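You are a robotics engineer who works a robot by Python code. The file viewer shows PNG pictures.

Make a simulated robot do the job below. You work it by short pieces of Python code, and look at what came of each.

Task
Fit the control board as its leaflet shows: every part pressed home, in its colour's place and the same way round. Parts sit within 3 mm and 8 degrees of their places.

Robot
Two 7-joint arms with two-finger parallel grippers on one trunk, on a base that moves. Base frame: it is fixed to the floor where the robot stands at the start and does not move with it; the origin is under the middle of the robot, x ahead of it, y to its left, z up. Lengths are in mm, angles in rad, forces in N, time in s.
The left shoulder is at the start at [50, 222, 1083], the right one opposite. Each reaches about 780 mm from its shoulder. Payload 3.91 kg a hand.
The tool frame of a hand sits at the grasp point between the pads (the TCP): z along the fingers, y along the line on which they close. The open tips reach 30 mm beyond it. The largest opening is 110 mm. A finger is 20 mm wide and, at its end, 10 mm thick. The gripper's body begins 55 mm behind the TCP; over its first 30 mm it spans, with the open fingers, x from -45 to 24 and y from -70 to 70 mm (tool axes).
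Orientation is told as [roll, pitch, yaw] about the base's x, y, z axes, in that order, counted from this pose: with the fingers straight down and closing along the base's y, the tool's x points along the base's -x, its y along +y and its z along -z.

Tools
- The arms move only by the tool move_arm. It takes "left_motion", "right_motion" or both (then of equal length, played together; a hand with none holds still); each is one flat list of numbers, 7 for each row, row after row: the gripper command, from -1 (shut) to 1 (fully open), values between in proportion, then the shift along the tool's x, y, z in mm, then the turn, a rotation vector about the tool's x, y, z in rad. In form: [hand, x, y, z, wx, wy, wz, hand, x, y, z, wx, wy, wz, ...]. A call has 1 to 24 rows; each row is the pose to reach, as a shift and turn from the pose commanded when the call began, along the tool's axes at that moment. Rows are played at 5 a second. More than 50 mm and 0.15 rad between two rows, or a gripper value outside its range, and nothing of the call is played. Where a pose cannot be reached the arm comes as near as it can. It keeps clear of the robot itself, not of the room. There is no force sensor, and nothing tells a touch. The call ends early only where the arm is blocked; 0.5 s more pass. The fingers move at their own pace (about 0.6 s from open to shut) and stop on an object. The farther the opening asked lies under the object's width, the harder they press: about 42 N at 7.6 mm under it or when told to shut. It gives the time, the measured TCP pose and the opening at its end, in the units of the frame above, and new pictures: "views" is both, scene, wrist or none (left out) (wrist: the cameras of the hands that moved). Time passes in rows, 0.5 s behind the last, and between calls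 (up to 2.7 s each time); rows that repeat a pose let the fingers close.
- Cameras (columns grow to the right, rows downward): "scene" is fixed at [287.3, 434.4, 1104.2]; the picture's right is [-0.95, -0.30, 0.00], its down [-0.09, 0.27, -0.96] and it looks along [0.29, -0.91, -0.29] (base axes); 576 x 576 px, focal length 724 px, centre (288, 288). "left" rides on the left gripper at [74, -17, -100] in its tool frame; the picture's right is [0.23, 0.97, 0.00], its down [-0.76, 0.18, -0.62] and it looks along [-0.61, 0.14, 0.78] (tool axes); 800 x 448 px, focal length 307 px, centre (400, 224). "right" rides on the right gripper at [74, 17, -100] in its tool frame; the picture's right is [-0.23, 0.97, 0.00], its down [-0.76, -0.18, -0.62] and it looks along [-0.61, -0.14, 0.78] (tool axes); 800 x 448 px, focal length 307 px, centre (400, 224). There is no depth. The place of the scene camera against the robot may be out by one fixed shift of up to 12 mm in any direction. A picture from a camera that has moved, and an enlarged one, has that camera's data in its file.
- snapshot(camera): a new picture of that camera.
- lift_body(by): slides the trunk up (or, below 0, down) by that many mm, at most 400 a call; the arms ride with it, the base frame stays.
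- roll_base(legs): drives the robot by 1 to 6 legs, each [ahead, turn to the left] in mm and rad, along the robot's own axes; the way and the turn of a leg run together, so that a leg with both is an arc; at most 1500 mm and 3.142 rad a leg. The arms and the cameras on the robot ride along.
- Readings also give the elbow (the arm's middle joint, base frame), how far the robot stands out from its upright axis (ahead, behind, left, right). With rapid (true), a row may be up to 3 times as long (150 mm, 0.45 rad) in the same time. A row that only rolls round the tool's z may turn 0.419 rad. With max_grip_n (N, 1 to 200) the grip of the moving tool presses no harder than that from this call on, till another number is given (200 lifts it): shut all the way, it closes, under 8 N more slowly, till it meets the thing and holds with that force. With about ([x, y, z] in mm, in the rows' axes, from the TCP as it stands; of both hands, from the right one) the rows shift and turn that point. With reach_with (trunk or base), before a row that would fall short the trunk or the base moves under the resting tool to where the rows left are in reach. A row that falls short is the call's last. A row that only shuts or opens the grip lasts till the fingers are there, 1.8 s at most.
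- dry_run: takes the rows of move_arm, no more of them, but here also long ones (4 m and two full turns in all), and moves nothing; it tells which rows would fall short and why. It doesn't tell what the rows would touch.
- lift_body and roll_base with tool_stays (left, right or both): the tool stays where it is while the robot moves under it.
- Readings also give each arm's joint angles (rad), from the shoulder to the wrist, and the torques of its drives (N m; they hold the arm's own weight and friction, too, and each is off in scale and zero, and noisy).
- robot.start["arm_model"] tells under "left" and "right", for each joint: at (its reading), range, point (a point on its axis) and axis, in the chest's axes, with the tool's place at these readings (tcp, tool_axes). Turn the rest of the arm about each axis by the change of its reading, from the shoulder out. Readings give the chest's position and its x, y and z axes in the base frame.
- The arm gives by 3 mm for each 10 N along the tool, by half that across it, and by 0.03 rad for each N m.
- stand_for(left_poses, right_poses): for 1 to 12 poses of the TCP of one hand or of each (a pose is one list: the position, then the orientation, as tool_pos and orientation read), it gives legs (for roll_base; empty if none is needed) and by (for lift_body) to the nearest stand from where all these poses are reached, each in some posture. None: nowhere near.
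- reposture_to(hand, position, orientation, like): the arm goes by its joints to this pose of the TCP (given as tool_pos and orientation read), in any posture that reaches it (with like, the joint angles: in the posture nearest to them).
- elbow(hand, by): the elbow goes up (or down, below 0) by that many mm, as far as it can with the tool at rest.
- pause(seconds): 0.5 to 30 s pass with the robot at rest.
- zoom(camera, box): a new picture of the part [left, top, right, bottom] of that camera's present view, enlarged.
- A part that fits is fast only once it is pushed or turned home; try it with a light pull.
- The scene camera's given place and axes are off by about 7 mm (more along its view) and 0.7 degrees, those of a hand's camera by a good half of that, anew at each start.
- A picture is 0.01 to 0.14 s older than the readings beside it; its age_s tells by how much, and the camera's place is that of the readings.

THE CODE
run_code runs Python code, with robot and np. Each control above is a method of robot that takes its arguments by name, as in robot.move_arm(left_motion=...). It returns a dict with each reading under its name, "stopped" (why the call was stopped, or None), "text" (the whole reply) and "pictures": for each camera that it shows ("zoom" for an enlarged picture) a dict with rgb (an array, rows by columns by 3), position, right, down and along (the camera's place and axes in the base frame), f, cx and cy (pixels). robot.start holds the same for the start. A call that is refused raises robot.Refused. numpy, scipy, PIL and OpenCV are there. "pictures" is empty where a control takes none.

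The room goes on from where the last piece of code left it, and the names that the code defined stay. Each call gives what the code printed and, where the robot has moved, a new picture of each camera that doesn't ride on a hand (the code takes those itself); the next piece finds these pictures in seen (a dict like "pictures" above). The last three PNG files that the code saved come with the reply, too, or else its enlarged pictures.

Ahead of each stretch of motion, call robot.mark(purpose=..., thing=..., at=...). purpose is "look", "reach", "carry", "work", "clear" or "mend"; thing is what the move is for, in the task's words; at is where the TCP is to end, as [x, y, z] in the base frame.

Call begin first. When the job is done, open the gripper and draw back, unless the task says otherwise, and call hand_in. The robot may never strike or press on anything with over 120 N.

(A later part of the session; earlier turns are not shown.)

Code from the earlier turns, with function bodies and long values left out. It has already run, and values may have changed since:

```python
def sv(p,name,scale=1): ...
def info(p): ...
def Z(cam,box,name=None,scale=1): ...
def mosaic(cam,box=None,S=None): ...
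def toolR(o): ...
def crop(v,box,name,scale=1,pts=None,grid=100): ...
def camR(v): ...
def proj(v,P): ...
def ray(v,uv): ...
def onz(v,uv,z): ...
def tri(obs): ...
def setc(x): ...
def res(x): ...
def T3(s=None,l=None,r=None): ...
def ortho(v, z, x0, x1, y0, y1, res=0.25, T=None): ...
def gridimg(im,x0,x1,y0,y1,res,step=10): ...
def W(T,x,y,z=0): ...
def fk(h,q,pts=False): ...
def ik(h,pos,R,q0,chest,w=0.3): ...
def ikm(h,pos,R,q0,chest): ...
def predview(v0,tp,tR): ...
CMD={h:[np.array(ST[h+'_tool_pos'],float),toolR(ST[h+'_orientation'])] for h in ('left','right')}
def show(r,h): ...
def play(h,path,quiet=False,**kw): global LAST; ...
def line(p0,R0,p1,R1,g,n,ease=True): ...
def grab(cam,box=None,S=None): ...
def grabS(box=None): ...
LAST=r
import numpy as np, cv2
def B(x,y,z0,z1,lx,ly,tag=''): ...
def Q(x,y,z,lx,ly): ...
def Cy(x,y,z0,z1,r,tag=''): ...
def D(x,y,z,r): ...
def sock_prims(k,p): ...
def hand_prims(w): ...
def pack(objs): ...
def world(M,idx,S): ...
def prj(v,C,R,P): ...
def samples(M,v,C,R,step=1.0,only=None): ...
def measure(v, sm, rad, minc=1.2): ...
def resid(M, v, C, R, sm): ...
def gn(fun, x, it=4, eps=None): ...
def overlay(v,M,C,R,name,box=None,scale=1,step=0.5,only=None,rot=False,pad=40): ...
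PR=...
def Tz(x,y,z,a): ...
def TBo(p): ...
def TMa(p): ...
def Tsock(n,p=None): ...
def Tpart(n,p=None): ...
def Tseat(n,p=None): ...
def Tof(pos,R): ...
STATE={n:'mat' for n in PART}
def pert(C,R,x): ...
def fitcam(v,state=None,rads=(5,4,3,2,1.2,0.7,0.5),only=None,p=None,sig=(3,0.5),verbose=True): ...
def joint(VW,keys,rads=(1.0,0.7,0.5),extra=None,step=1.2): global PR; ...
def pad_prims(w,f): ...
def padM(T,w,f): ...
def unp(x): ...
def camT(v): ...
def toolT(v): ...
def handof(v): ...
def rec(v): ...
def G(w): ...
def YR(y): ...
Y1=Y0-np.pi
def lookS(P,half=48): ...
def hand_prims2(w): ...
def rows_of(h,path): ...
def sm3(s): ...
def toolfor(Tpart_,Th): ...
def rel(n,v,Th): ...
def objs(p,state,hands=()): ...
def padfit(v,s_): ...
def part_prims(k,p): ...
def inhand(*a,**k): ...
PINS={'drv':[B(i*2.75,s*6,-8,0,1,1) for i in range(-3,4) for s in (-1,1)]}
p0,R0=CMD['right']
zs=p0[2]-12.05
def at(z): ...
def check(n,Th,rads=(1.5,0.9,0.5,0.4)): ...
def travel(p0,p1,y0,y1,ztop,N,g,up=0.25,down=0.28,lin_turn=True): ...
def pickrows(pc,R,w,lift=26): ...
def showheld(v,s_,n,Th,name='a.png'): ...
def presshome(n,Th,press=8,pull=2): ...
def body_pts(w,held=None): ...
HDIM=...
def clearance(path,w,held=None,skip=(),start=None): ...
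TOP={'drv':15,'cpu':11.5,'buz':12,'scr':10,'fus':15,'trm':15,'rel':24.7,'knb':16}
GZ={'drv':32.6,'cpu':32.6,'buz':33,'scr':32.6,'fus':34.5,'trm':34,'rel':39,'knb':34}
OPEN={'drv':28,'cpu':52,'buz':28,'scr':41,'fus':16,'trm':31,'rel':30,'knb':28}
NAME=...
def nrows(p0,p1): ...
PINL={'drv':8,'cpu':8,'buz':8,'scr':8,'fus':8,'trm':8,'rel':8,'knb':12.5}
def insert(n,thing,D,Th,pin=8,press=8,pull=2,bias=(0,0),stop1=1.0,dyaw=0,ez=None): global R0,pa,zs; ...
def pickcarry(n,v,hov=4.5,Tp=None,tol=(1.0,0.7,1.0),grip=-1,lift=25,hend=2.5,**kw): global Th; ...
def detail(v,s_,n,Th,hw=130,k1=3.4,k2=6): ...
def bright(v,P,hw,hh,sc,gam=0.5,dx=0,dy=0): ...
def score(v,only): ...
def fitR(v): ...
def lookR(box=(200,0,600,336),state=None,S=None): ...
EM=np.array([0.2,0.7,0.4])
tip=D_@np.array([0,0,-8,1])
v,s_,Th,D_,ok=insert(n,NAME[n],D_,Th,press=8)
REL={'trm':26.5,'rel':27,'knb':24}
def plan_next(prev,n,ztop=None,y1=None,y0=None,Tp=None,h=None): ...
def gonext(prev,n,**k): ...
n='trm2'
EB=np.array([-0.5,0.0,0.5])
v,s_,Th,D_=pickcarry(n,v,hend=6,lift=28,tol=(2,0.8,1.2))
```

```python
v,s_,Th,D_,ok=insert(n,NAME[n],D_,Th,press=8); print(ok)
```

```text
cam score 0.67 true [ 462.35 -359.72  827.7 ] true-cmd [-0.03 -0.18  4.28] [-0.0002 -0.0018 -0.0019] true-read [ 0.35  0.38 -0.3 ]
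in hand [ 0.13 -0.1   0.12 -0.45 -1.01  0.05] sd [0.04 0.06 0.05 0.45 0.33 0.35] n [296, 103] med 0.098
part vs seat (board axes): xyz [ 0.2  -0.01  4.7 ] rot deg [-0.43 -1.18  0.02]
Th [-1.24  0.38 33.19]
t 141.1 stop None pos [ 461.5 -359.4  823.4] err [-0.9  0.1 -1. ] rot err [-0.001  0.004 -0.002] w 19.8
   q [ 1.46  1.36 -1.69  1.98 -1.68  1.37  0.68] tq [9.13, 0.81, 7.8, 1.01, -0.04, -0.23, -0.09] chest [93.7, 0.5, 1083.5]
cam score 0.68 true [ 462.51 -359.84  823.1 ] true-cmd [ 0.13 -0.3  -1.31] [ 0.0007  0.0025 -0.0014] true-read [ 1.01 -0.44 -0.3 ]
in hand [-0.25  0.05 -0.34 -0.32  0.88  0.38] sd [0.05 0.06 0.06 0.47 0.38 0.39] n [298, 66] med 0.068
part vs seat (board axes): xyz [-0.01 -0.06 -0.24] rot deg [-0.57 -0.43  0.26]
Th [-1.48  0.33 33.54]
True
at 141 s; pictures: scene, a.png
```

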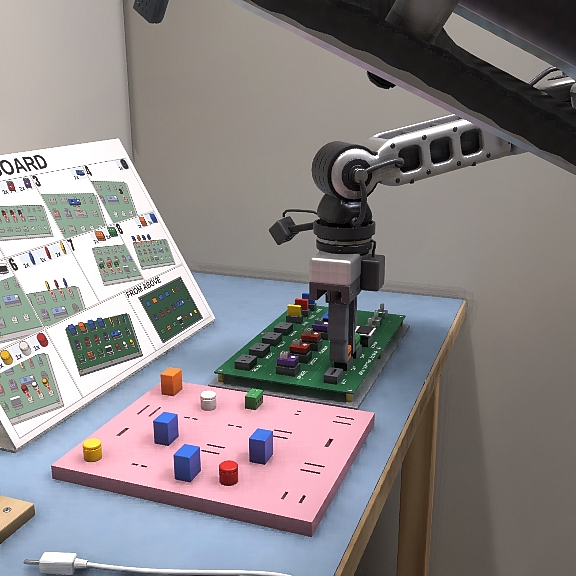

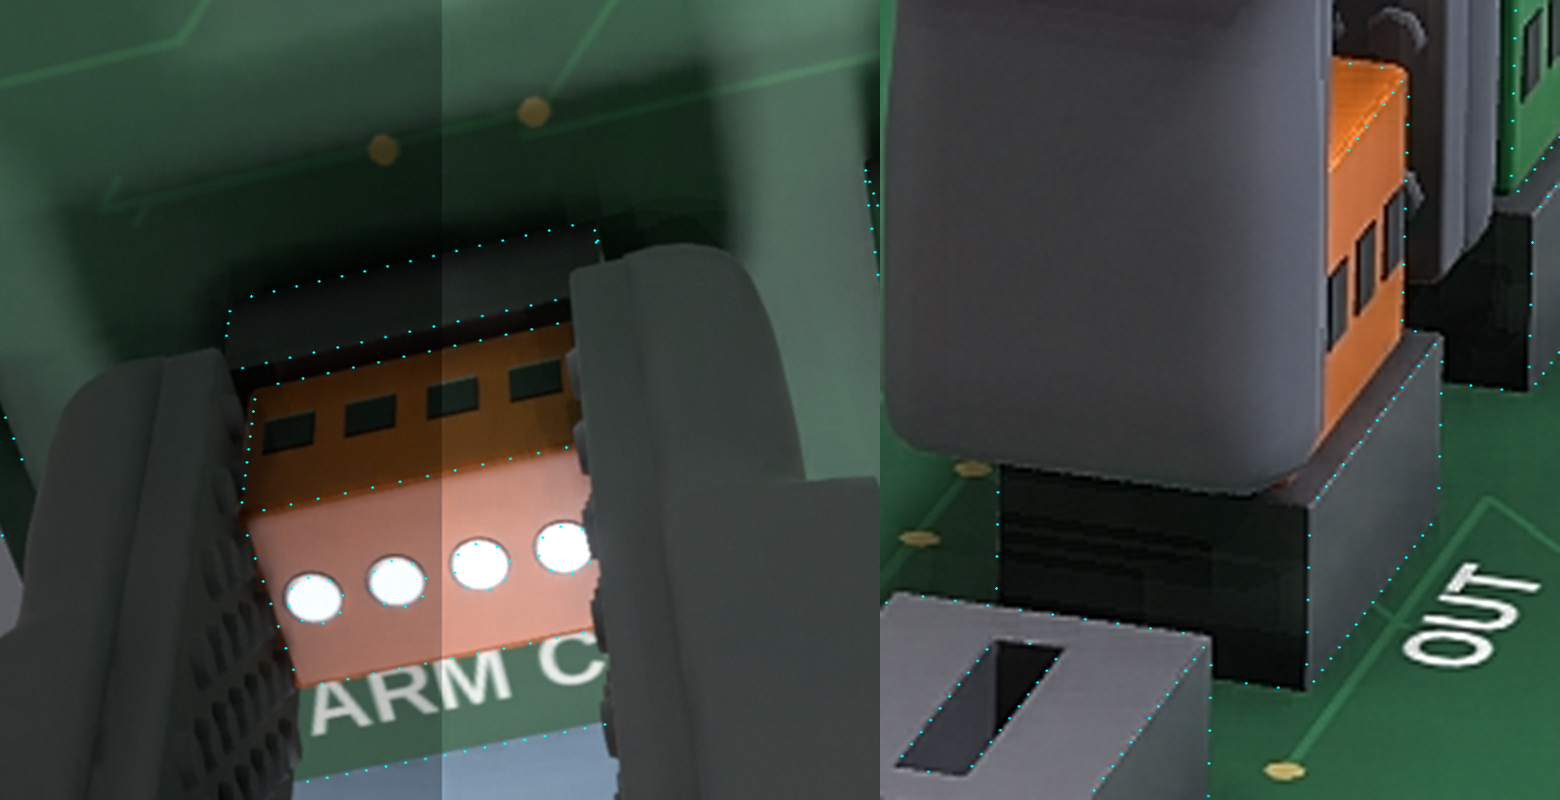

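```python
REL['trm']=30; EM=np.array([0.5,0.6,0.1])
v=gonext('trm2','trm1'); n='trm1'
```

```text
[(5.8, 'S.trm1'), (6.3, 'F.trm3'), (6.3, 'F.trm3'), (10.2, 'F.trm3'), (13.6, 'F.trm2'), (15.6, 'F.trm2'), (16.7, 'F.drv1'), (22.9, 'F.drv1'), (16.2, 'P.trm1'), (6.6, 'P.trm1'), (4.1, 'P.trm1'), (4.1, 'P.trm1'), (4.1, 'P.trm1')]
t 144.4 stop None pos [ 531.9 -240.7  807.7] err [ 1.1  1.5 -0.1] rot err [-0.001  0.004 -0.002] w 29.6
   q [ 1.46  0.92 -1.71  1.79 -1.68  1.37  0.94] tq [11.14, 1.47, 6.74, 0.97, -0.14, -0.01, -0.02] chest [94.0, -0.2, 1082.0]
cam score 0.69 true [ 531.63 -240.6   808.07] true-cmd [0.78 1.63 0.29] [-0.0015  0.0044 -0.0027] true-read [-0.27  0.1   0.37]
tool vs part [ 0.24  1.05 34.19]
at 144 s; pictures: scene, a.png
```

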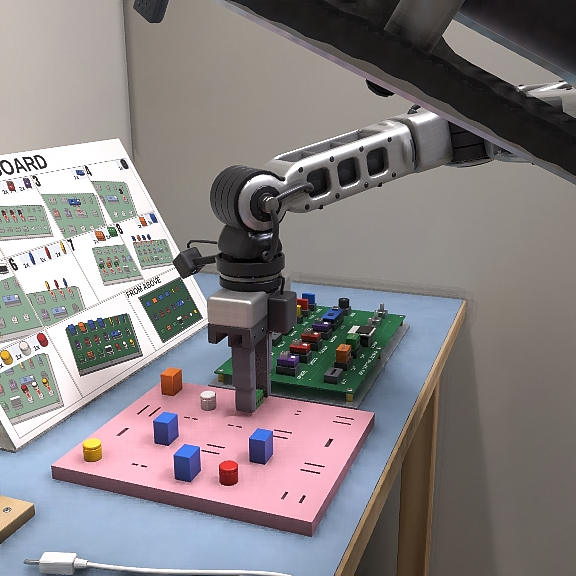

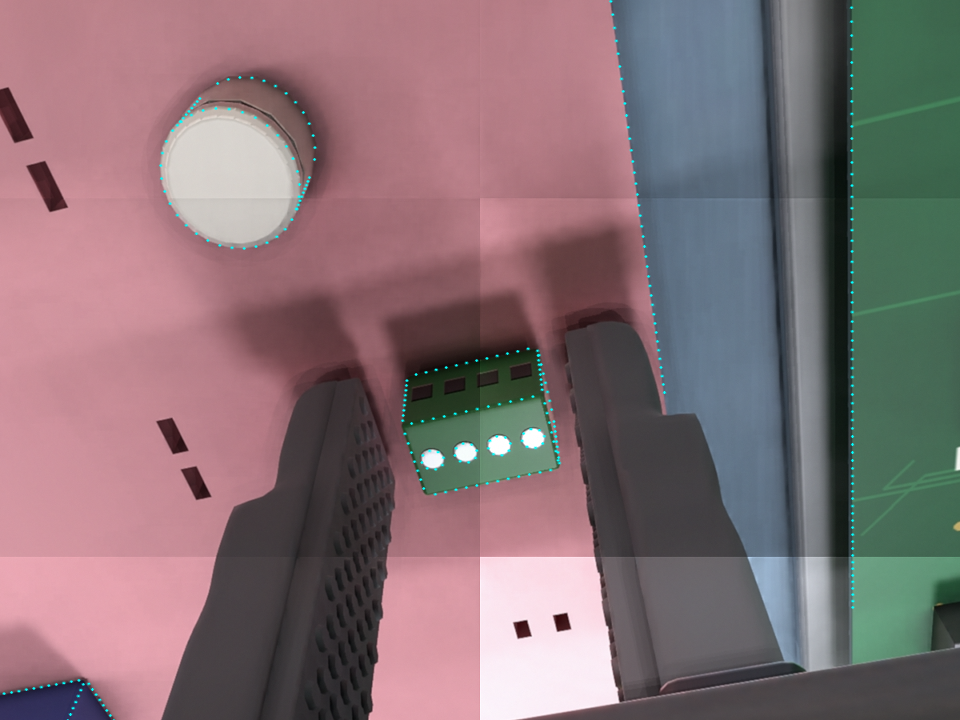

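```python
def pickcarry(n,v,hov=4.5,Tp=None,tol=(1.5,0.7,1.2),grip=-1,lift=25,hend=2.5,ztop=None,N=None,rads=(2.0,1.2,0.8,0.5,0.4),**kw):
    global Th
    k=n[:3]; Tp=Tpart(n) if Tp is None else Tp; p0,R=CMD['right']; w=LAST['right_width']
    Tt=toolT(v); d=Tp[:3,3]+[0,0,GZ[k]]-Tt[:3,3]; o0=[]; pc=p0.copy()
    if np.any(np.abs(d)>np.array(tol)):
        pc=p0+d; o0+=[(pc,R,G(w-3.5))]; Tt=Tof(Tt[:3,3]+d,Tt[:3,:3]); print('corrected',d.round(2))
    Th=np.linalg.inv(Tof(Tt[:3,3],R))@Tp; Th[1,3]=0.25
    p1=toolfor(Tseat(n)@Tz(0,0,PINL[k]+hov,0),Th)[:3,3]-EB
    ztop=ztop or max(818+GZ[k]+HDIM[k][2],p1[2]+hend+10)
    old=STATE[n]; STATE[n]='hand'
    o=o0+[(pc,R,grip),(pc+[0,0,3],R,grip),(pc+[0,0,11+(lift-25)*0.2],R,grip),(pc+[0,0,lift],R,grip)]
    a=o[-1][0]
    tr=travel(a,p1+[0,0,hend],Y1,Y1,ztop,N or nrows(a,p1)+1,grip,up=0.3,down=0.32)+([(p1+[0,0,hend*0.3],YR(Y1),grip)] if hend>6 else [])+[(p1,YR(Y1),grip)]
    c=clearance(tr,2*HDIM[k][1],held=(n,Th),start=(a,R)); print(c)
    if min([x[0] for x in c if x[1]!='S.'+n]+[9])<5 or min(x[0] for x in c)<3: STATE[n]=old; raise RuntimeError('tight')
    robot.mark(purpose='carry',thing=NAME[n],at=p1.tolist())
    r=play('right',o+tr,**kw)
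    v,s_,Th,D=check(n,Th,rads=rads); print('tips',(D@np.array([0,0,-HDIM[k][2],1])).round(2))
    return v,s_,Th,D
v,s_,Th,D_=pickcarry(n,v,hend=5,ztop=852,N=6)
```

```text
corrected [-0.28 -1.03 -0.19]
[(32.9, 'P.knb2'), (37.6, 'F.drv1'), (24.6, 'F.drv1'), (20.2, 'S.trm1'), (14.9, 'S.trm1'), (9.0, 'S.trm1'), (4.0, 'S.trm1')]
t 147.2 stop None pos [ 463.  -319.5  836.4] err [-0.6 -0.6  0.6] rot err [ 0.     0.006 -0.003] w 19.7
   q [ 1.49  1.29 -1.68  2.05 -1.67  1.42  0.82] tq [7.79, 1.33, 6.31, 0.94, -0.12, -0.08, -0.1] chest [94.1, -0.2, 1082.0]
cam score 0.65 true [ 463.72 -318.91  836.64] true-cmd [ 0.09 -0.06  0.83] [-0.0013  0.0064 -0.0015] true-read [0.72 0.59 0.24]
in hand [ 0.64  0.07 -0.24 -0.12 -0.99 -0.87] sd [0.03 0.06 0.06 0.45 0.32 0.33] n [273, 141] med 0.082
part vs seat (board axes): xyz [ 1.01 -0.   12.59] rot deg [-0.16 -0.2  -0.07]
Th [ 0.64  0.17 34.24]
tips [ 1.04 -0.03  4.59  1.  ]
at 147 s; pictures: scene, a.png
```

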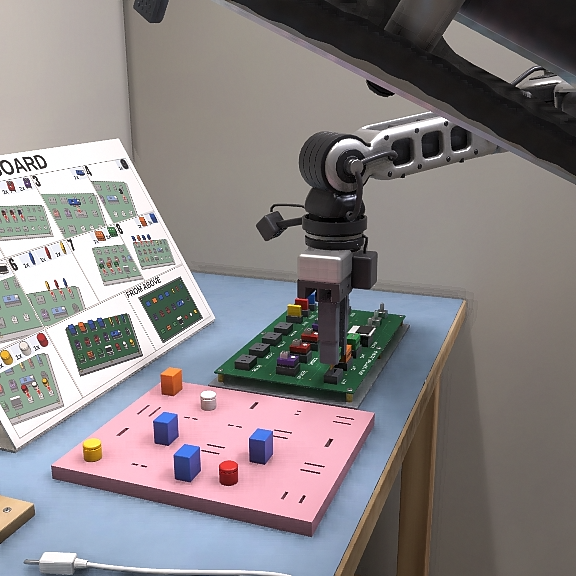

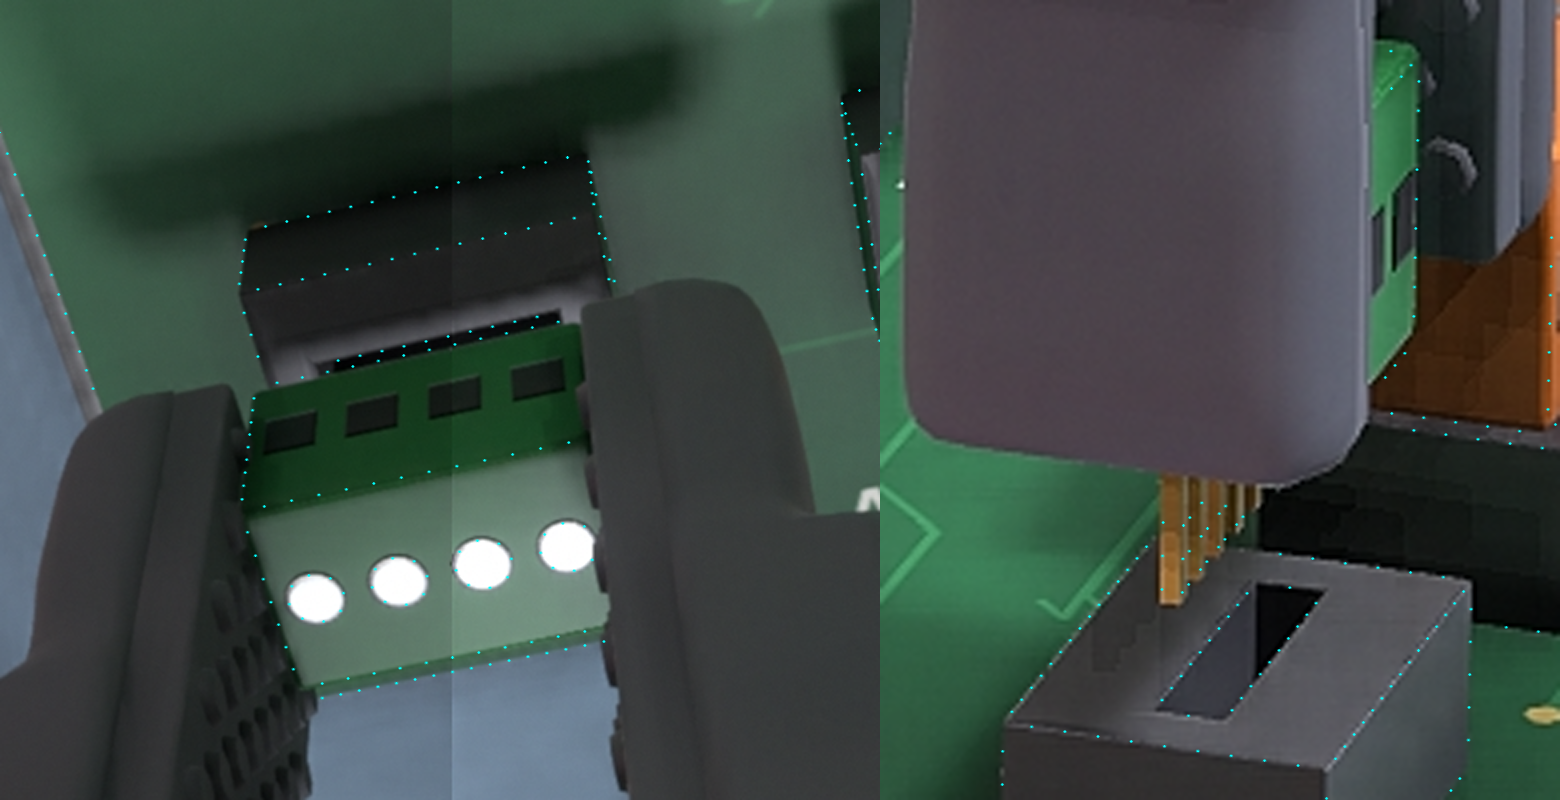

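```python
v,s_,Th,D_,ok=insert(n,NAME[n],D_,Th,press=8); print(ok)
```

```text
cam score 0.64 true [ 462.5  -318.23  829.43] true-cmd [-0.1   0.54  5.08] [-0.0018 -0.0019 -0.    ] true-read [-0.5   0.97  0.53]
in hand [ 0.06 -0.04  0.2  -0.03  0.44 -0.07] sd [0.04 0.06 0.08 0.44 0.38 0.34] n [274, 96] med 0.085
part vs seat (board axes): xyz [0.11 0.56 5.58] rot deg [-0.18 -0.43 -0.02]
Th [ 0.7   0.21 34.04]
t 149.5 stop None pos [ 461.6 -317.4  823.3] err [-1.   1.4 -2.1] rot err [ 0.001 -0.    -0.001] w 19.7
   q [ 1.46  1.28 -1.7   2.04 -1.7   1.38  0.83] tq [8.69, 2.04, 7.56, 0.12, -0.3, 0.07, -0.1] chest [94.5, 0.7, 1085.5]
cam score 0.66 true [ 462.65 -318.68  823.84] true-cmd [ 0.05  0.1  -1.51] [0.0006 0.0007 0.0002] true-read [ 1.05 -1.28  0.54]
in hand [-0.32  0.07 -0.49 -0.15  0.21  0.35] sd [0.06 0.07 0.08 0.5  0.4  0.42] n [280, 45] med 0.063
part vs seat (board axes): xyz [-0.13  0.27 -0.5 ] rot deg [-0.14 -0.15  0.19]
Th [ 0.38  0.14 34.53]
False
at 150 s; pictures: scene, a.png
```

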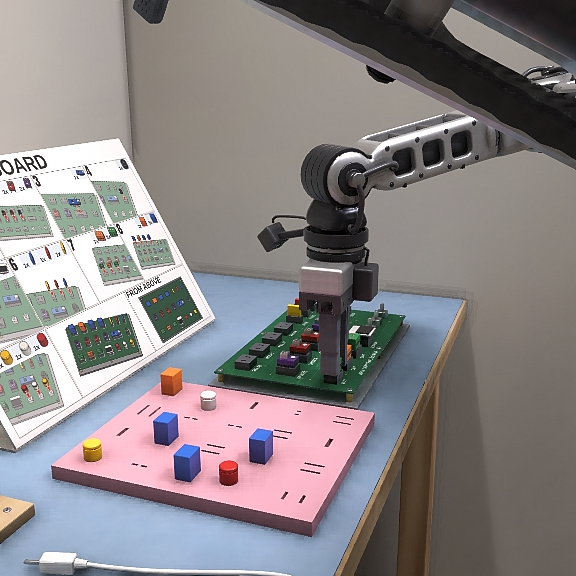

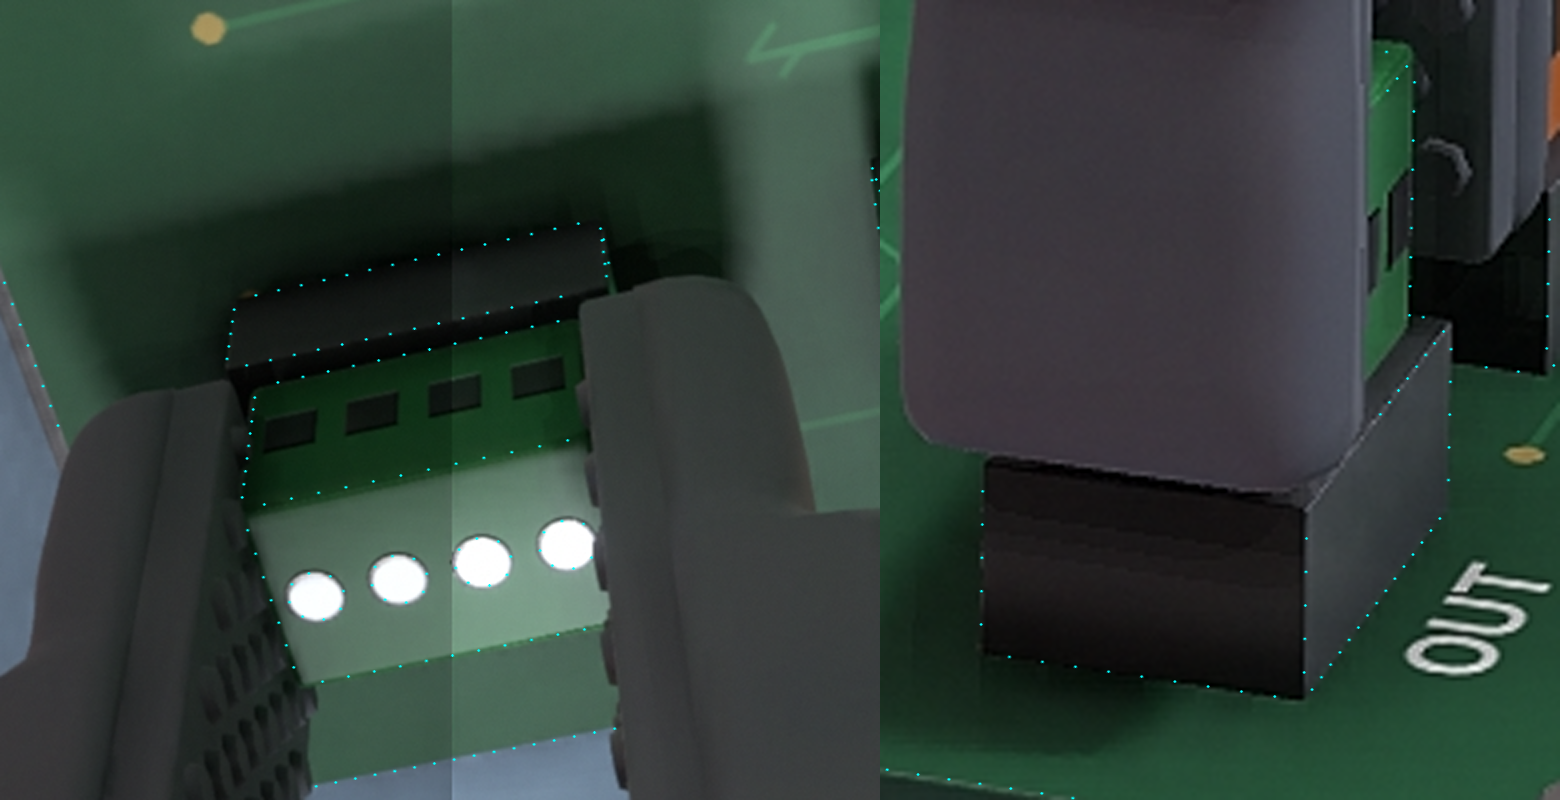

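```python
PINS['rel']=[B(0,s*6,-8,0,5.5,1) for s in (-1,1)]
EM=np.array([0.3,0.8,0.2]); REL['rel']=30
v=gonext('trm1','rel4'); n='rel4'
s_=lookS(Tseat('trm2')[:3,3]); M=pack(objs(PR,STATE,handof(v))); _=overlay(s_,M,s_['C'],s_['Rc'],'b.png',[130,100,450,460],2.6,step=1.5)
```

```text
[(6.0, 'F.trm2'), (6.0, 'F.trm2'), (6.0, 'F.trm2'), (11.2, 'F.trm2'), (13.7, 'F.trm1'), (21.1, 'F.trm1'), (34.3, 'P.rel4'), (20.9, 'P.rel4'), (11.8, 'P.rel4'), (6.2, 'P.rel4'), (3.9, 'P.rel4'), (3.9, 'P.rel4'), (3.9, 'P.rel4')]
t 153.0 stop None pos [ 485.8 -139.7  811.3] err [-0.7  0.2 -1.4] rot err [ 0.003 -0.    -0.001] w 29.6
   q [ 1.46  0.72 -1.71  1.96 -1.73  1.4   1.31] tq [11.76, 0.11, 6.8, 1.23, 0.0, 0.08, 0.0] chest [93.7, 0.7, 1081.4]
cam score 0.68 true [ 485.74 -139.1   811.59] true-cmd [-0.73  0.76 -1.09] [ 0.0044  0.0006 -0.0003] true-read [-0.06  0.6   0.29]
tool vs part [-1.02 -0.1  37.71]
at 153 s; pictures: scene, a.png, b.png
```

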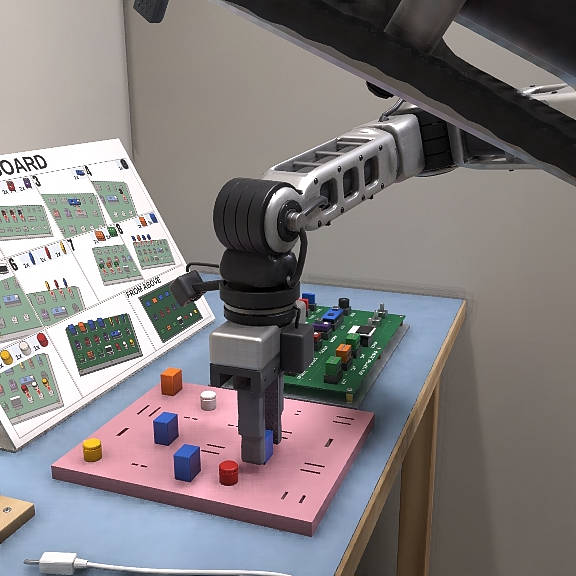

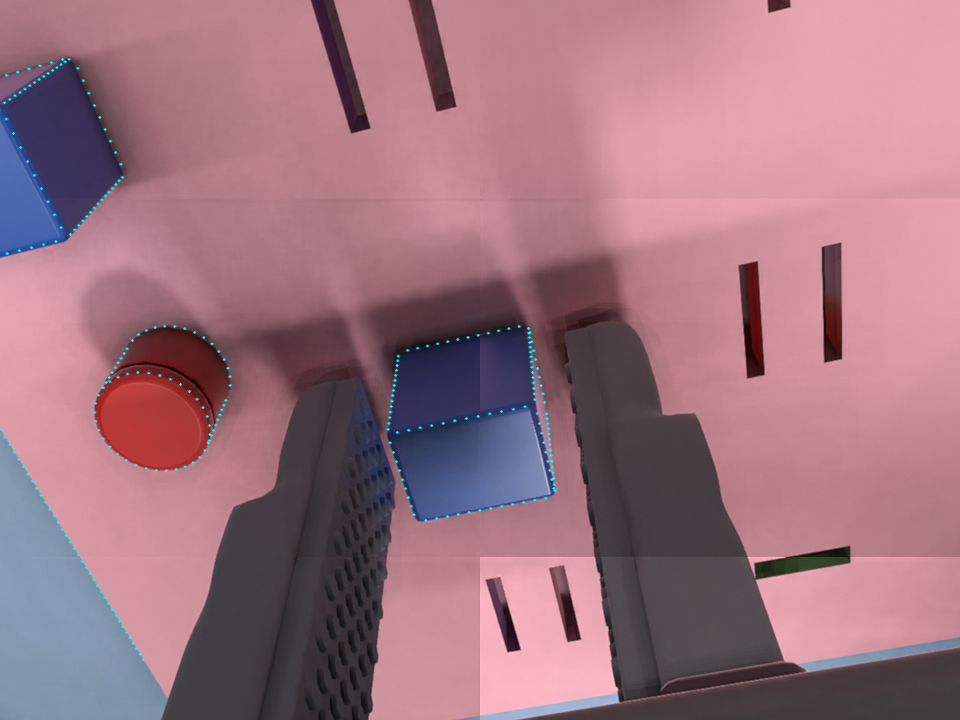

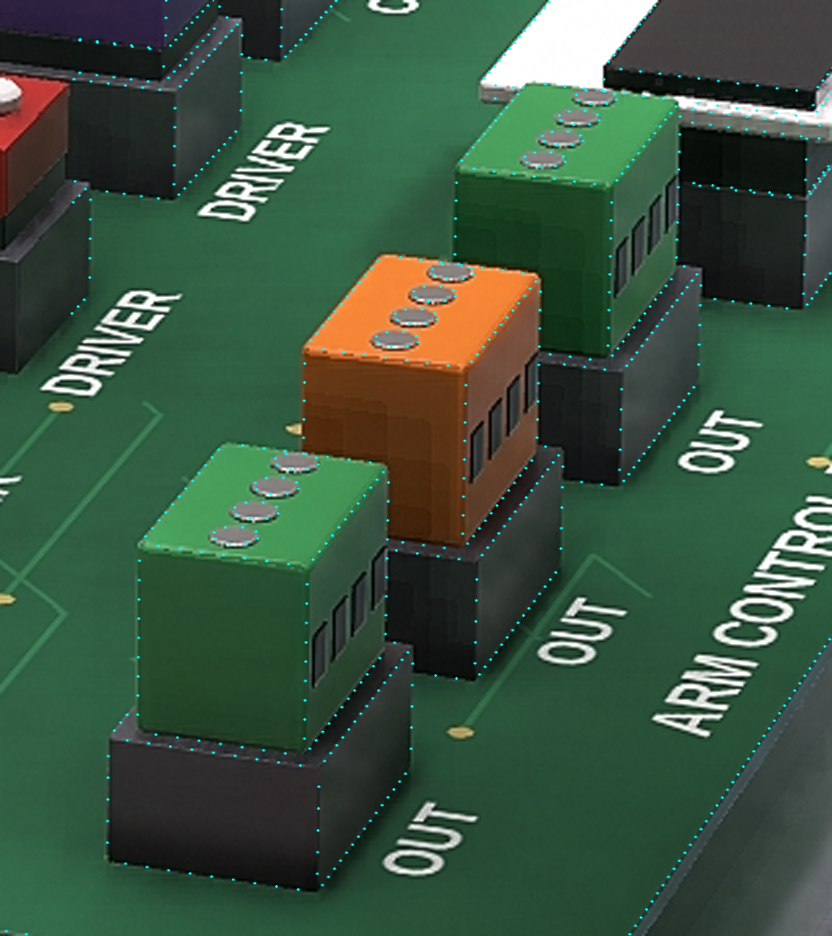

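```python
EB=np.array([0.8,0.5,0.3])
v,s_,Th,D_=pickcarry(n,v,hend=5,tol=(1.8,0.8,2.0))
detail(v,s_,n,Th,hw=130)
```

```text
[(28.8, 'P.knb1'), (41.2, 'P.knb1'), (60.9, 'P.knb1'), (61.6, 'P.knb2'), (53.8, 'F.drv1'), (22.2, 'F.drv1'), (14.6, 'F.drv1'), (15.2, 'F.drv1'), (20.8, 'F.drv2'), (25.6, 'S.rel3'), (18.8, 'S.rel4'), (12.2, 'S.rel4'), (9.2, 'S.rel4'), (4.2, 'S.rel4')]
t 157.1 stop None pos [ 566.  -453.2  838.9] err [ 1.5 -0.3 -0.8] rot err [-0.004  0.003 -0.   ] w 19.4
   q [ 1.5   1.15 -1.64  1.34 -1.57  1.43  0.24] tq [10.85, 0.82, 6.65, 0.1, -0.04, -0.06, -0.05] chest [93.7, -0.5, 1082.4]
cam score 0.68 true [ 566.27 -453.73  838.9 ] true-cmd [ 1.8  -0.82 -0.82] [-0.0026  0.0026  0.0014] true-read [ 0.27 -0.53 -0.  ]
in hand [ 0.22 -0.18 -0.21  0.91 -2.07  0.95] sd [0.03 0.06 0.03 0.28 0.19 0.29] n [235, 245] med 0.088
part vs seat (board axes): xyz [ 1.19 -1.55 11.17] rot deg [ 0.36 -1.05  0.27]
Th [ 1.24  0.43 37.92]
tips [ 1.34 -1.5   3.17  1.  ]
at 157 s; pictures: scene, a.png, b.png
```

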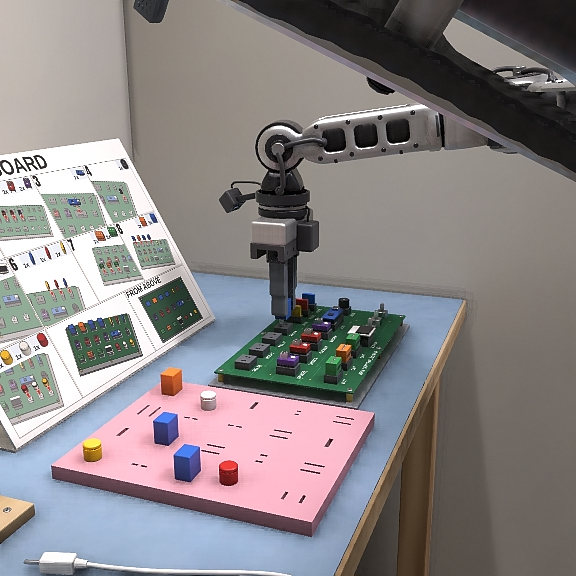

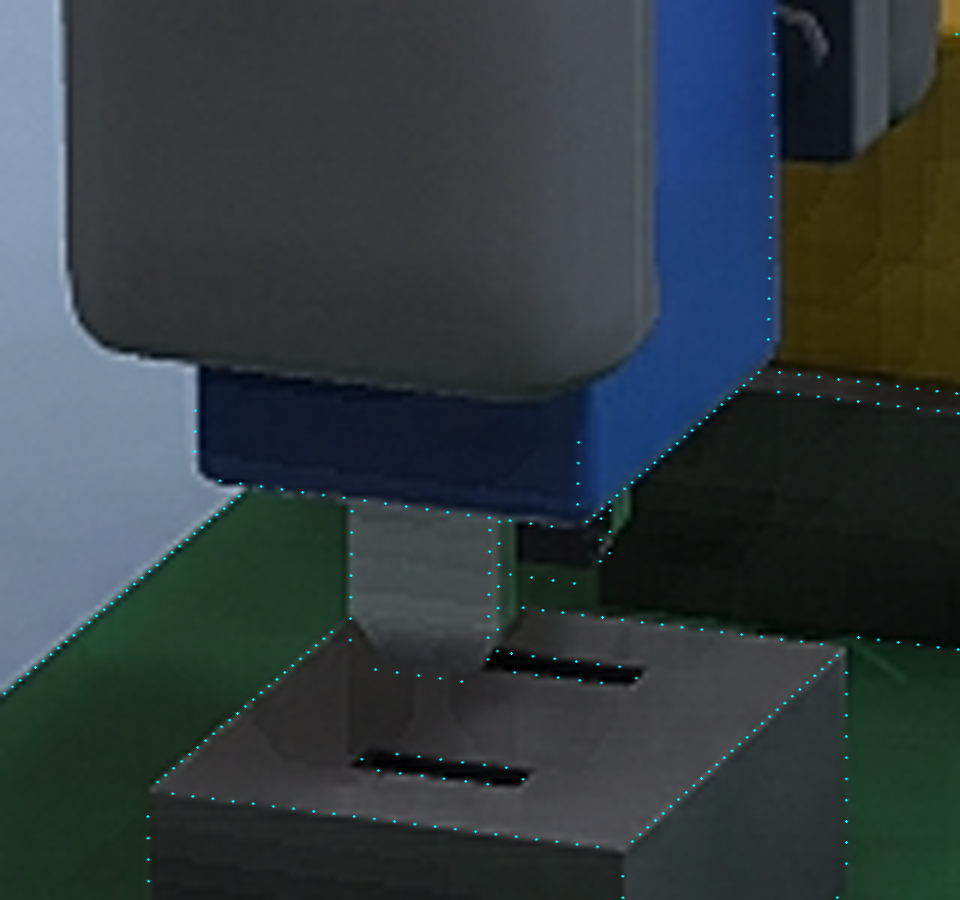

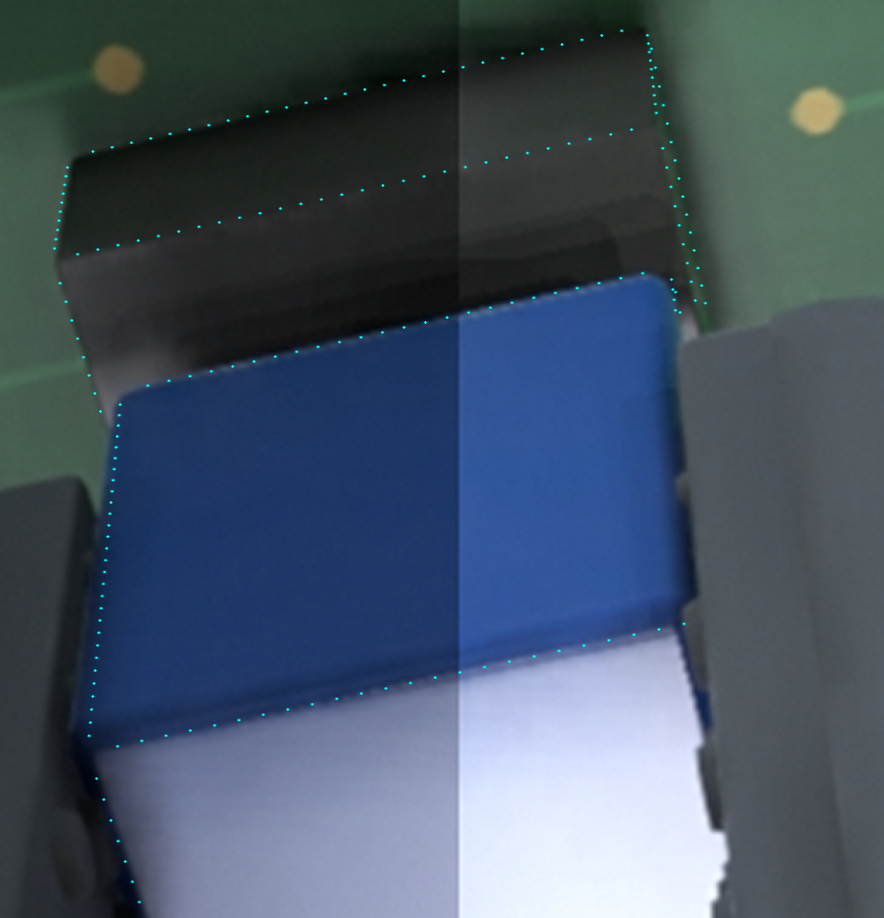

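```python
def refit(n,v,s_,Th,rads=(0.6,0.45,0.4)):
    T0=Tof([Th[0,3],0.1,Th[2,3]],np.diag([1.,-1,-1]))
    Th=inhand(v,n,T0,s_,rads=rads,sig=(1,0.02,1.5,0.1,1.0,0.1)); D=rel(n,v,Th); print('tips',(D@np.array([0,0,-HDIM[n[:3]][2],1])).round(2)); return Th,D
Th,D_=refit(n,v,s_,Th)
assert abs(D_[0,3]-1.1)<0.4 and abs(D_[1,3]+1.2)<0.3
v,s_,Th,D_,ok=insert(n,NAME[n],D_,Th,press=8); print(ok)
```

```text
in hand [-0.12 -0.02 -0.06  0.04  1.3   0.01] sd [0.03 0.02 0.03 0.09 0.2  0.1 ] n [228, 187] med 0.074
part vs seat (board axes): xyz [ 1.07 -1.24 11.11] rot deg [-0.13  0.88  0.08]
tips [ 0.95 -1.26  3.11  1.  ]
cam score 0.69 true [ 564.59 -452.18  833.73] true-cmd [ 1.04 -0.57  5.63] [-0.0062 -0.0058 -0.0013] true-read [ 0.59 -0.38  0.03]
in hand [ 0.12 -0.3  -0.03  0.78 -3.53  0.06] sd [0.03 0.06 0.03 0.29 0.21 0.29] n [237, 227] med 0.075
part vs seat (board axes): xyz [-0.24 -0.2   5.92] rot deg [ 0.14 -1.63 -0.03]
Th [ 1.25  0.42 38.01]
t 159.6 stop None pos [ 565.3 -452.7  827.5] err [ 1.8 -1.1 -1.6] rot err [-0.007 -0.005 -0.002] w 19.4
   q [ 1.47  1.16 -1.65  1.35 -1.58  1.4   0.26] tq [10.14, 1.2, 6.77, 1.47, 0.82, 0.65, -0.13] chest [94.0, -0.7, 1082.3]
cam score 0.68 true [ 564.88 -452.2   828.05] true-cmd [ 1.33 -0.59 -1.04] [-0.0063 -0.0042 -0.0012] true-read [-0.42  0.5   0.55]
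in hand [0.01 0.02 0.04 0.2  0.02 0.05] sd [0.04 0.06 0.03 0.3  0.22 0.3 ] n [238, 188] med 0.079
part vs seat (board axes): xyz [ 0.   -0.19  0.29] rot deg [ 0.24 -1.52  0.  ]
Th [ 1.25  0.39 37.97]
True
at 160 s; pictures: scene, a.png
```

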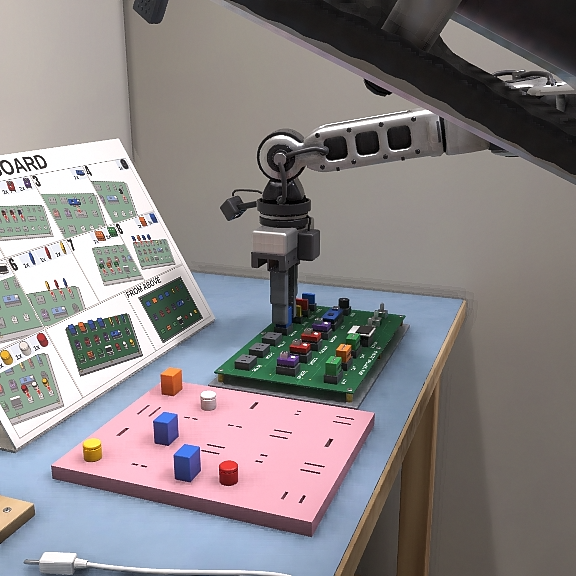

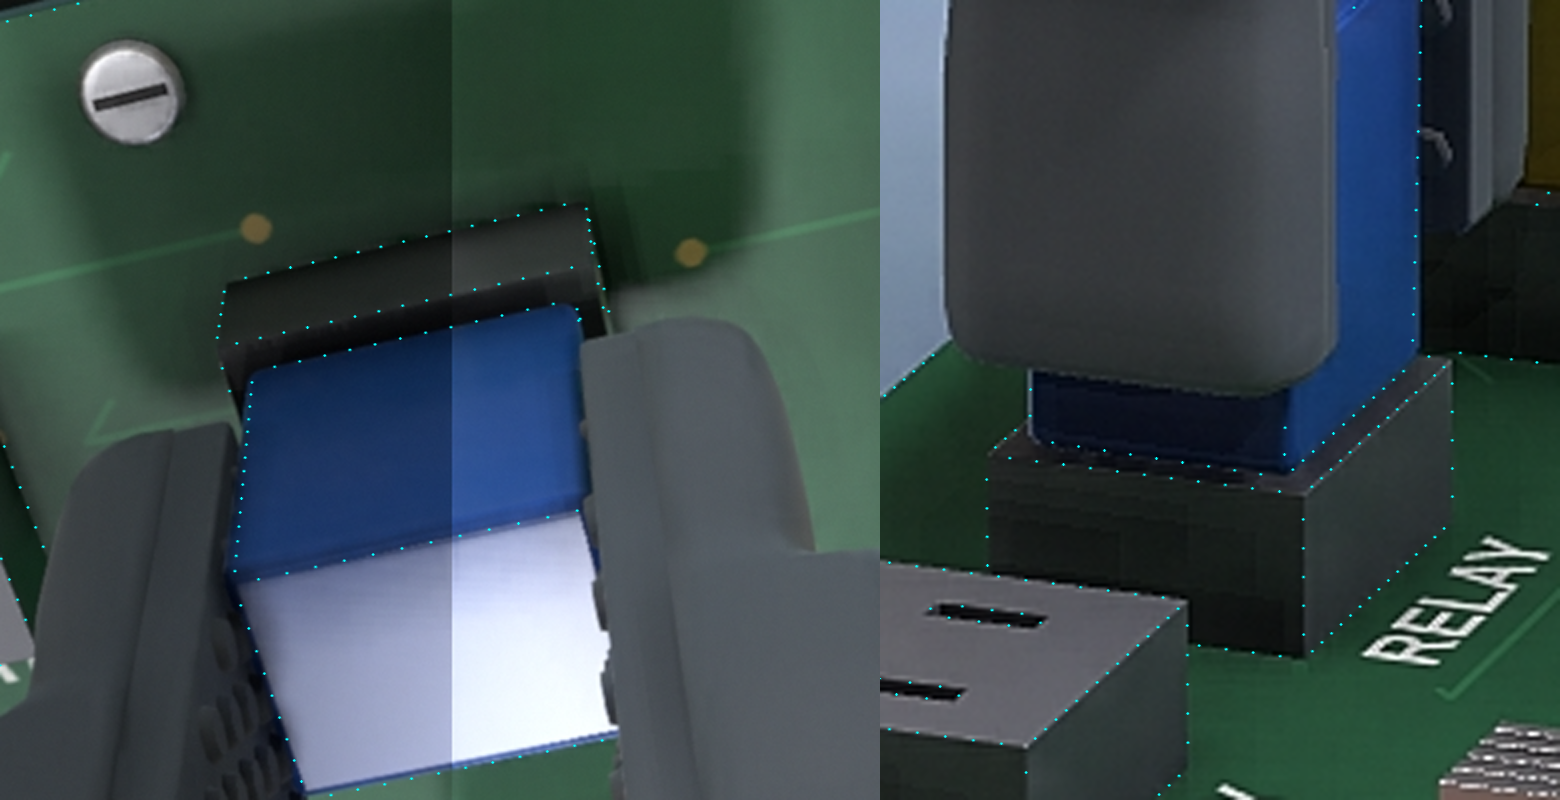

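```python
def zoomS(s_,P,hw,hh,sc,st,name,gam=0.6,extra=()):
    vv=dict(s_); vv.pop('g',None); vv['rgb']=(np.clip((s_['rgb']/255.)**gam*1.15,0,1)*255).astype(np.uint8)
    M=pack(objs(PR,st)+list(extra)); u=proj(s_,P)
    return overlay(vv,M,s_['C'],s_['Rc'],name,[u[0]-hw,u[1]-hh,u[0]+hw,u[1]+hh],sc,step=1.5)
_=zoomS(s_,Tseat(n)[:3,3],65,40,10,dict(STATE,rel4='seat'),'a.png')
s2=lookS(Tpart('rel3')[:3,3]); _=zoomS(s2,Tpart('rel3')[:3,3],90,55,7,STATE,'b.png')
```

```text
at 160 s; pictures: a.png, b.png
```

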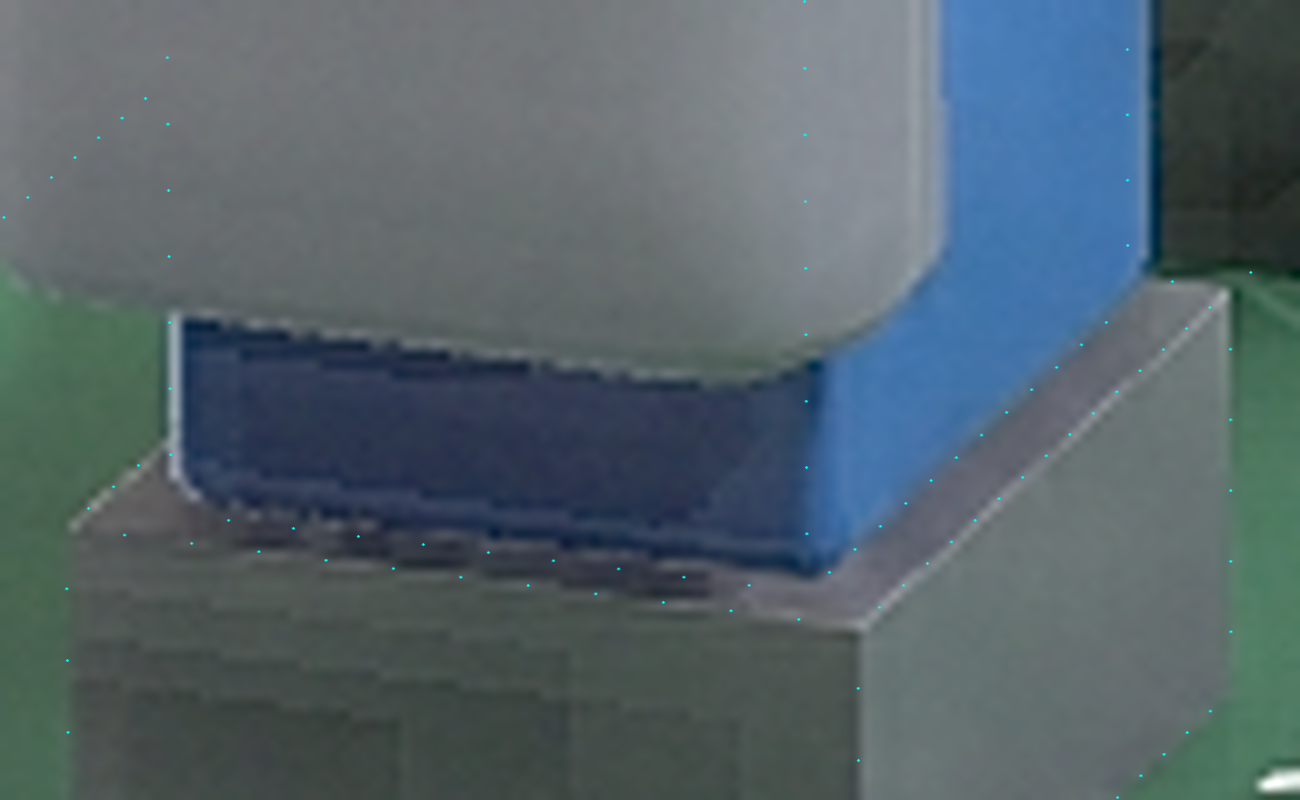

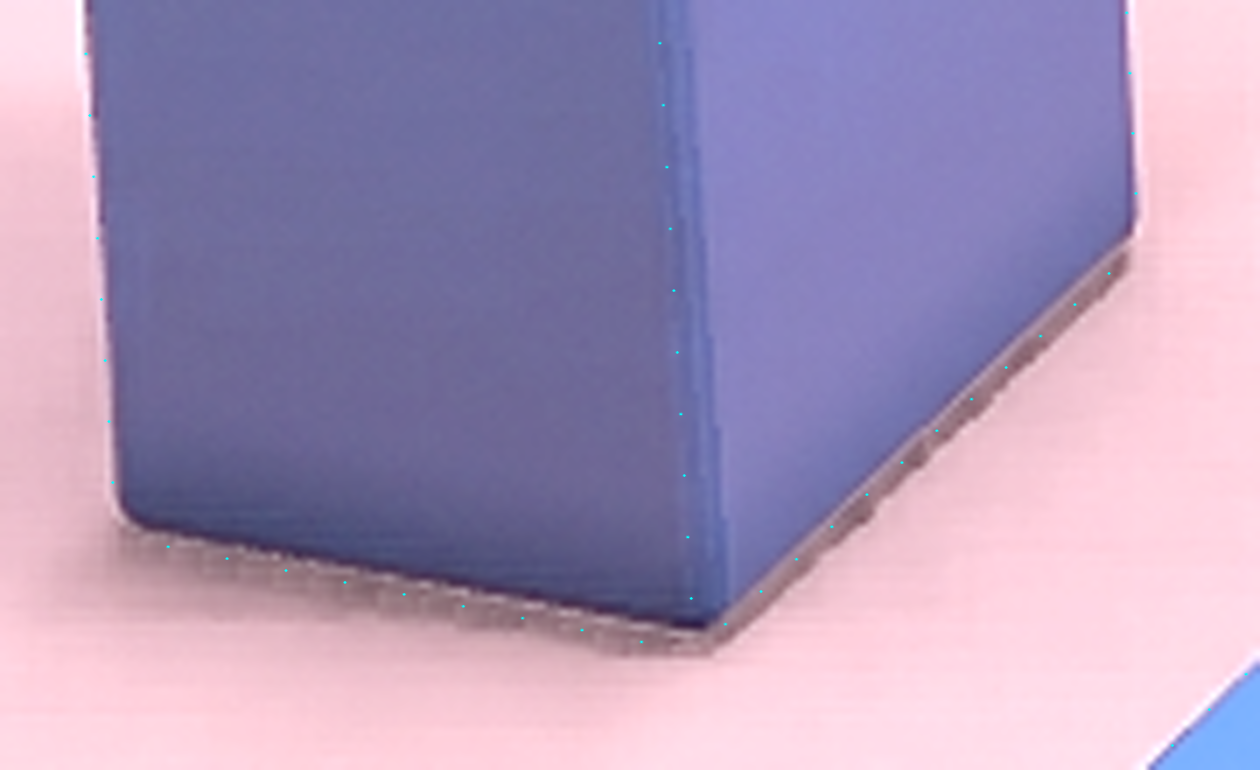

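```python
r=play('right',[(at(zs+4),R0,-1)])
v,s_,Th,D_=check(n,Th)
```

```text
t 159.8 stop None pos [ 565.3 -452.7  827.5] err [ 1.8 -1.1 -3.6] rot err [-0.007 -0.005 -0.002] w 19.4
   q [ 1.47  1.16 -1.64  1.35 -1.58  1.4   0.25] tq [11.38, 1.47, 7.12, 1.86, 0.83, 1.05, -0.03] chest [93.9, -0.6, 1082.5]
cam score 0.68 true [ 564.86 -452.2   828.05] true-cmd [ 1.31 -0.59 -3.04] [-0.0064 -0.0047 -0.0011] true-read [-0.44  0.5   0.55]
in hand [-0.01 -0.   -0.    0.04  0.03  0.02] sd [0.04 0.06 0.03 0.3  0.22 0.3 ] n [234, 189] med 0.072
part vs seat (board axes): xyz [-0.   -0.19  0.29] rot deg [ 0.26 -1.54  0.02]
Th [ 1.25  0.39 37.97]
at 160 s; pictures: scene, a.png
```

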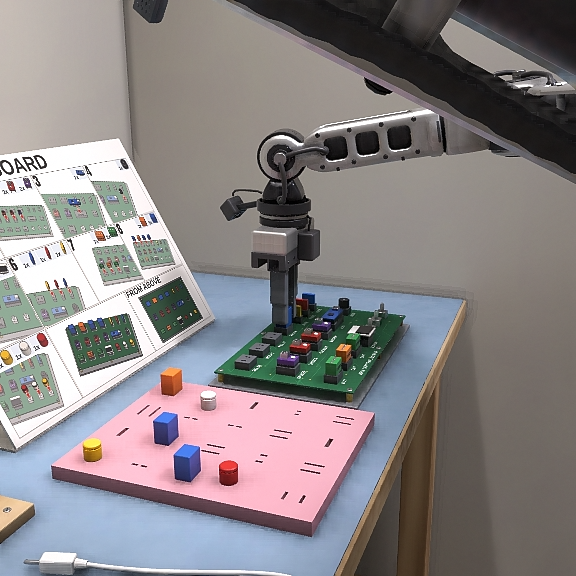

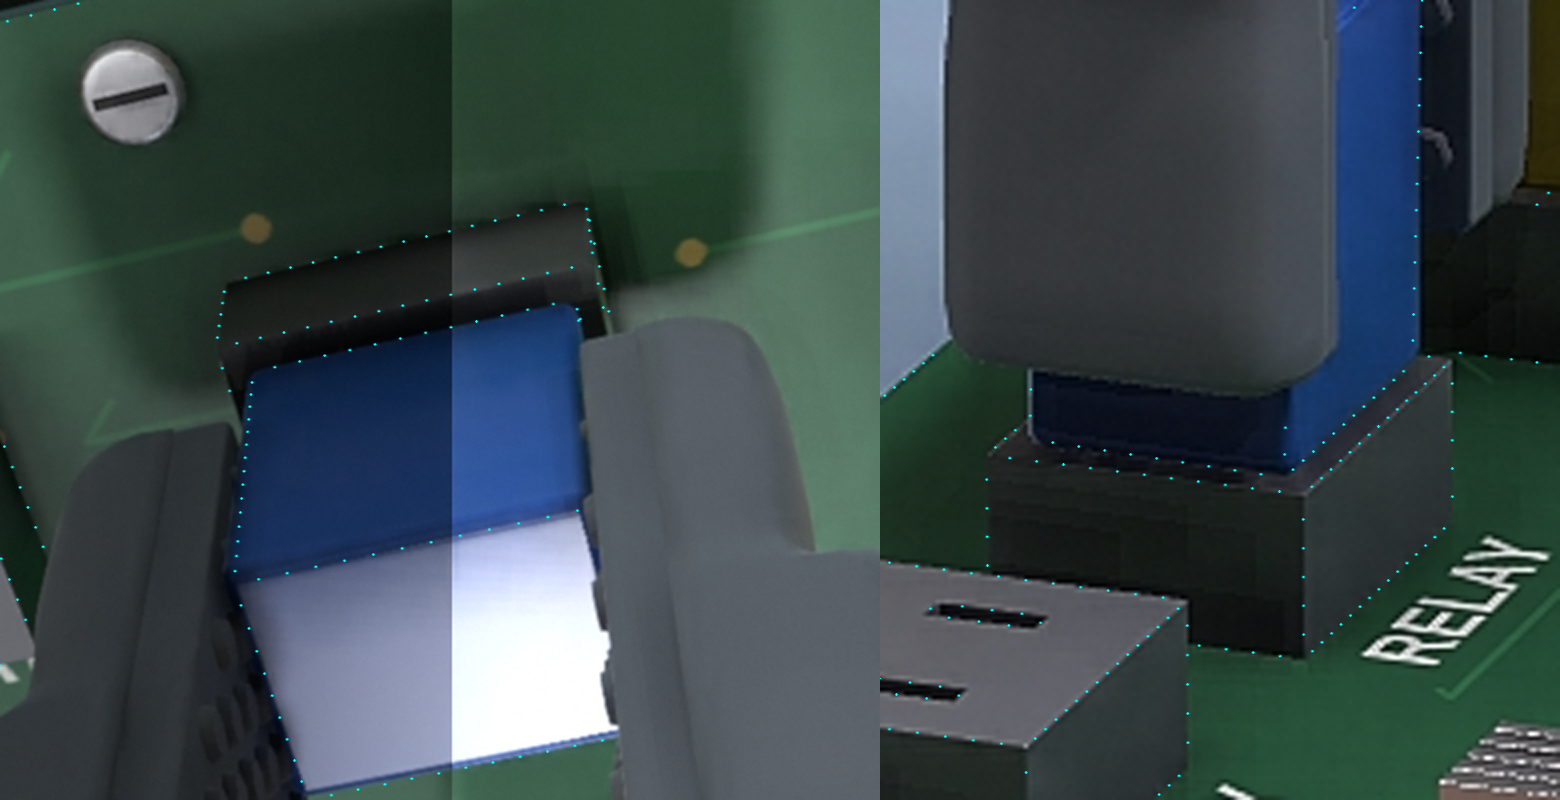

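```python
v,s_,Th,D_=check(n,Th); assert D_[2,3]<0.45
v=gonext('rel4','rel3',ztop=858); n='rel3'
```

```text
cam score 0.68 true [ 564.86 -452.2   828.05] true-cmd [ 1.31 -0.59 -3.04] [-0.0063 -0.0047 -0.0011] true-read [-0.44  0.5   0.55]
in hand [ 0.    0.   -0.    0.02 -0.03 -0.01] sd [0.04 0.06 0.03 0.3  0.22 0.3 ] n [236, 188] med 0.077
part vs seat (board axes): xyz [-0.   -0.19  0.28] rot deg [ 0.27 -1.56  0.02]
Th [ 1.25  0.39 37.97]
[(12.0, 'S.rel3'), (13.5, 'S.rel3'), (18.3, 'F.fus1'), (25.3, 'F.fus1'), (10.5, 'F.rel4'), (13.5, 'F.rel4'), (38.2, 'S.rel2'), (38.2, 'S.rel1'), (38.2, 'S.rel1'), (39.0, 'P.knb2'), (28.6, 'P.rel3'), (19.6, 'P.rel3'), (10.1, 'P.rel3'), (6.2, 'P.rel3'), (3.9, 'P.rel3'), (3.9, 'P.rel3'), (3.9, 'P.rel3')]
t 163.7 stop None pos [ 586.5 -145.9  811.9] err [ 0.2 -0.8 -0.8] rot err [ 0.002 -0.002 -0.002] w 29.7
   q [ 1.48  0.56 -1.69  1.5  -1.64  1.4   1.01] tq [13.69, 0.25, 6.77, 0.57, -0.11, -0.08, -0.06] chest [93.0, 0.6, 1082.0]
cam score 0.76 true [ 585.72 -144.92  812.89] true-cmd [-0.6   0.2   0.21] [ 0.0004 -0.002  -0.0012] true-read [-0.78  0.98  0.99]
tool vs part [-0.86 -0.65 39.01]
at 164 s; pictures: scene, a.png
```

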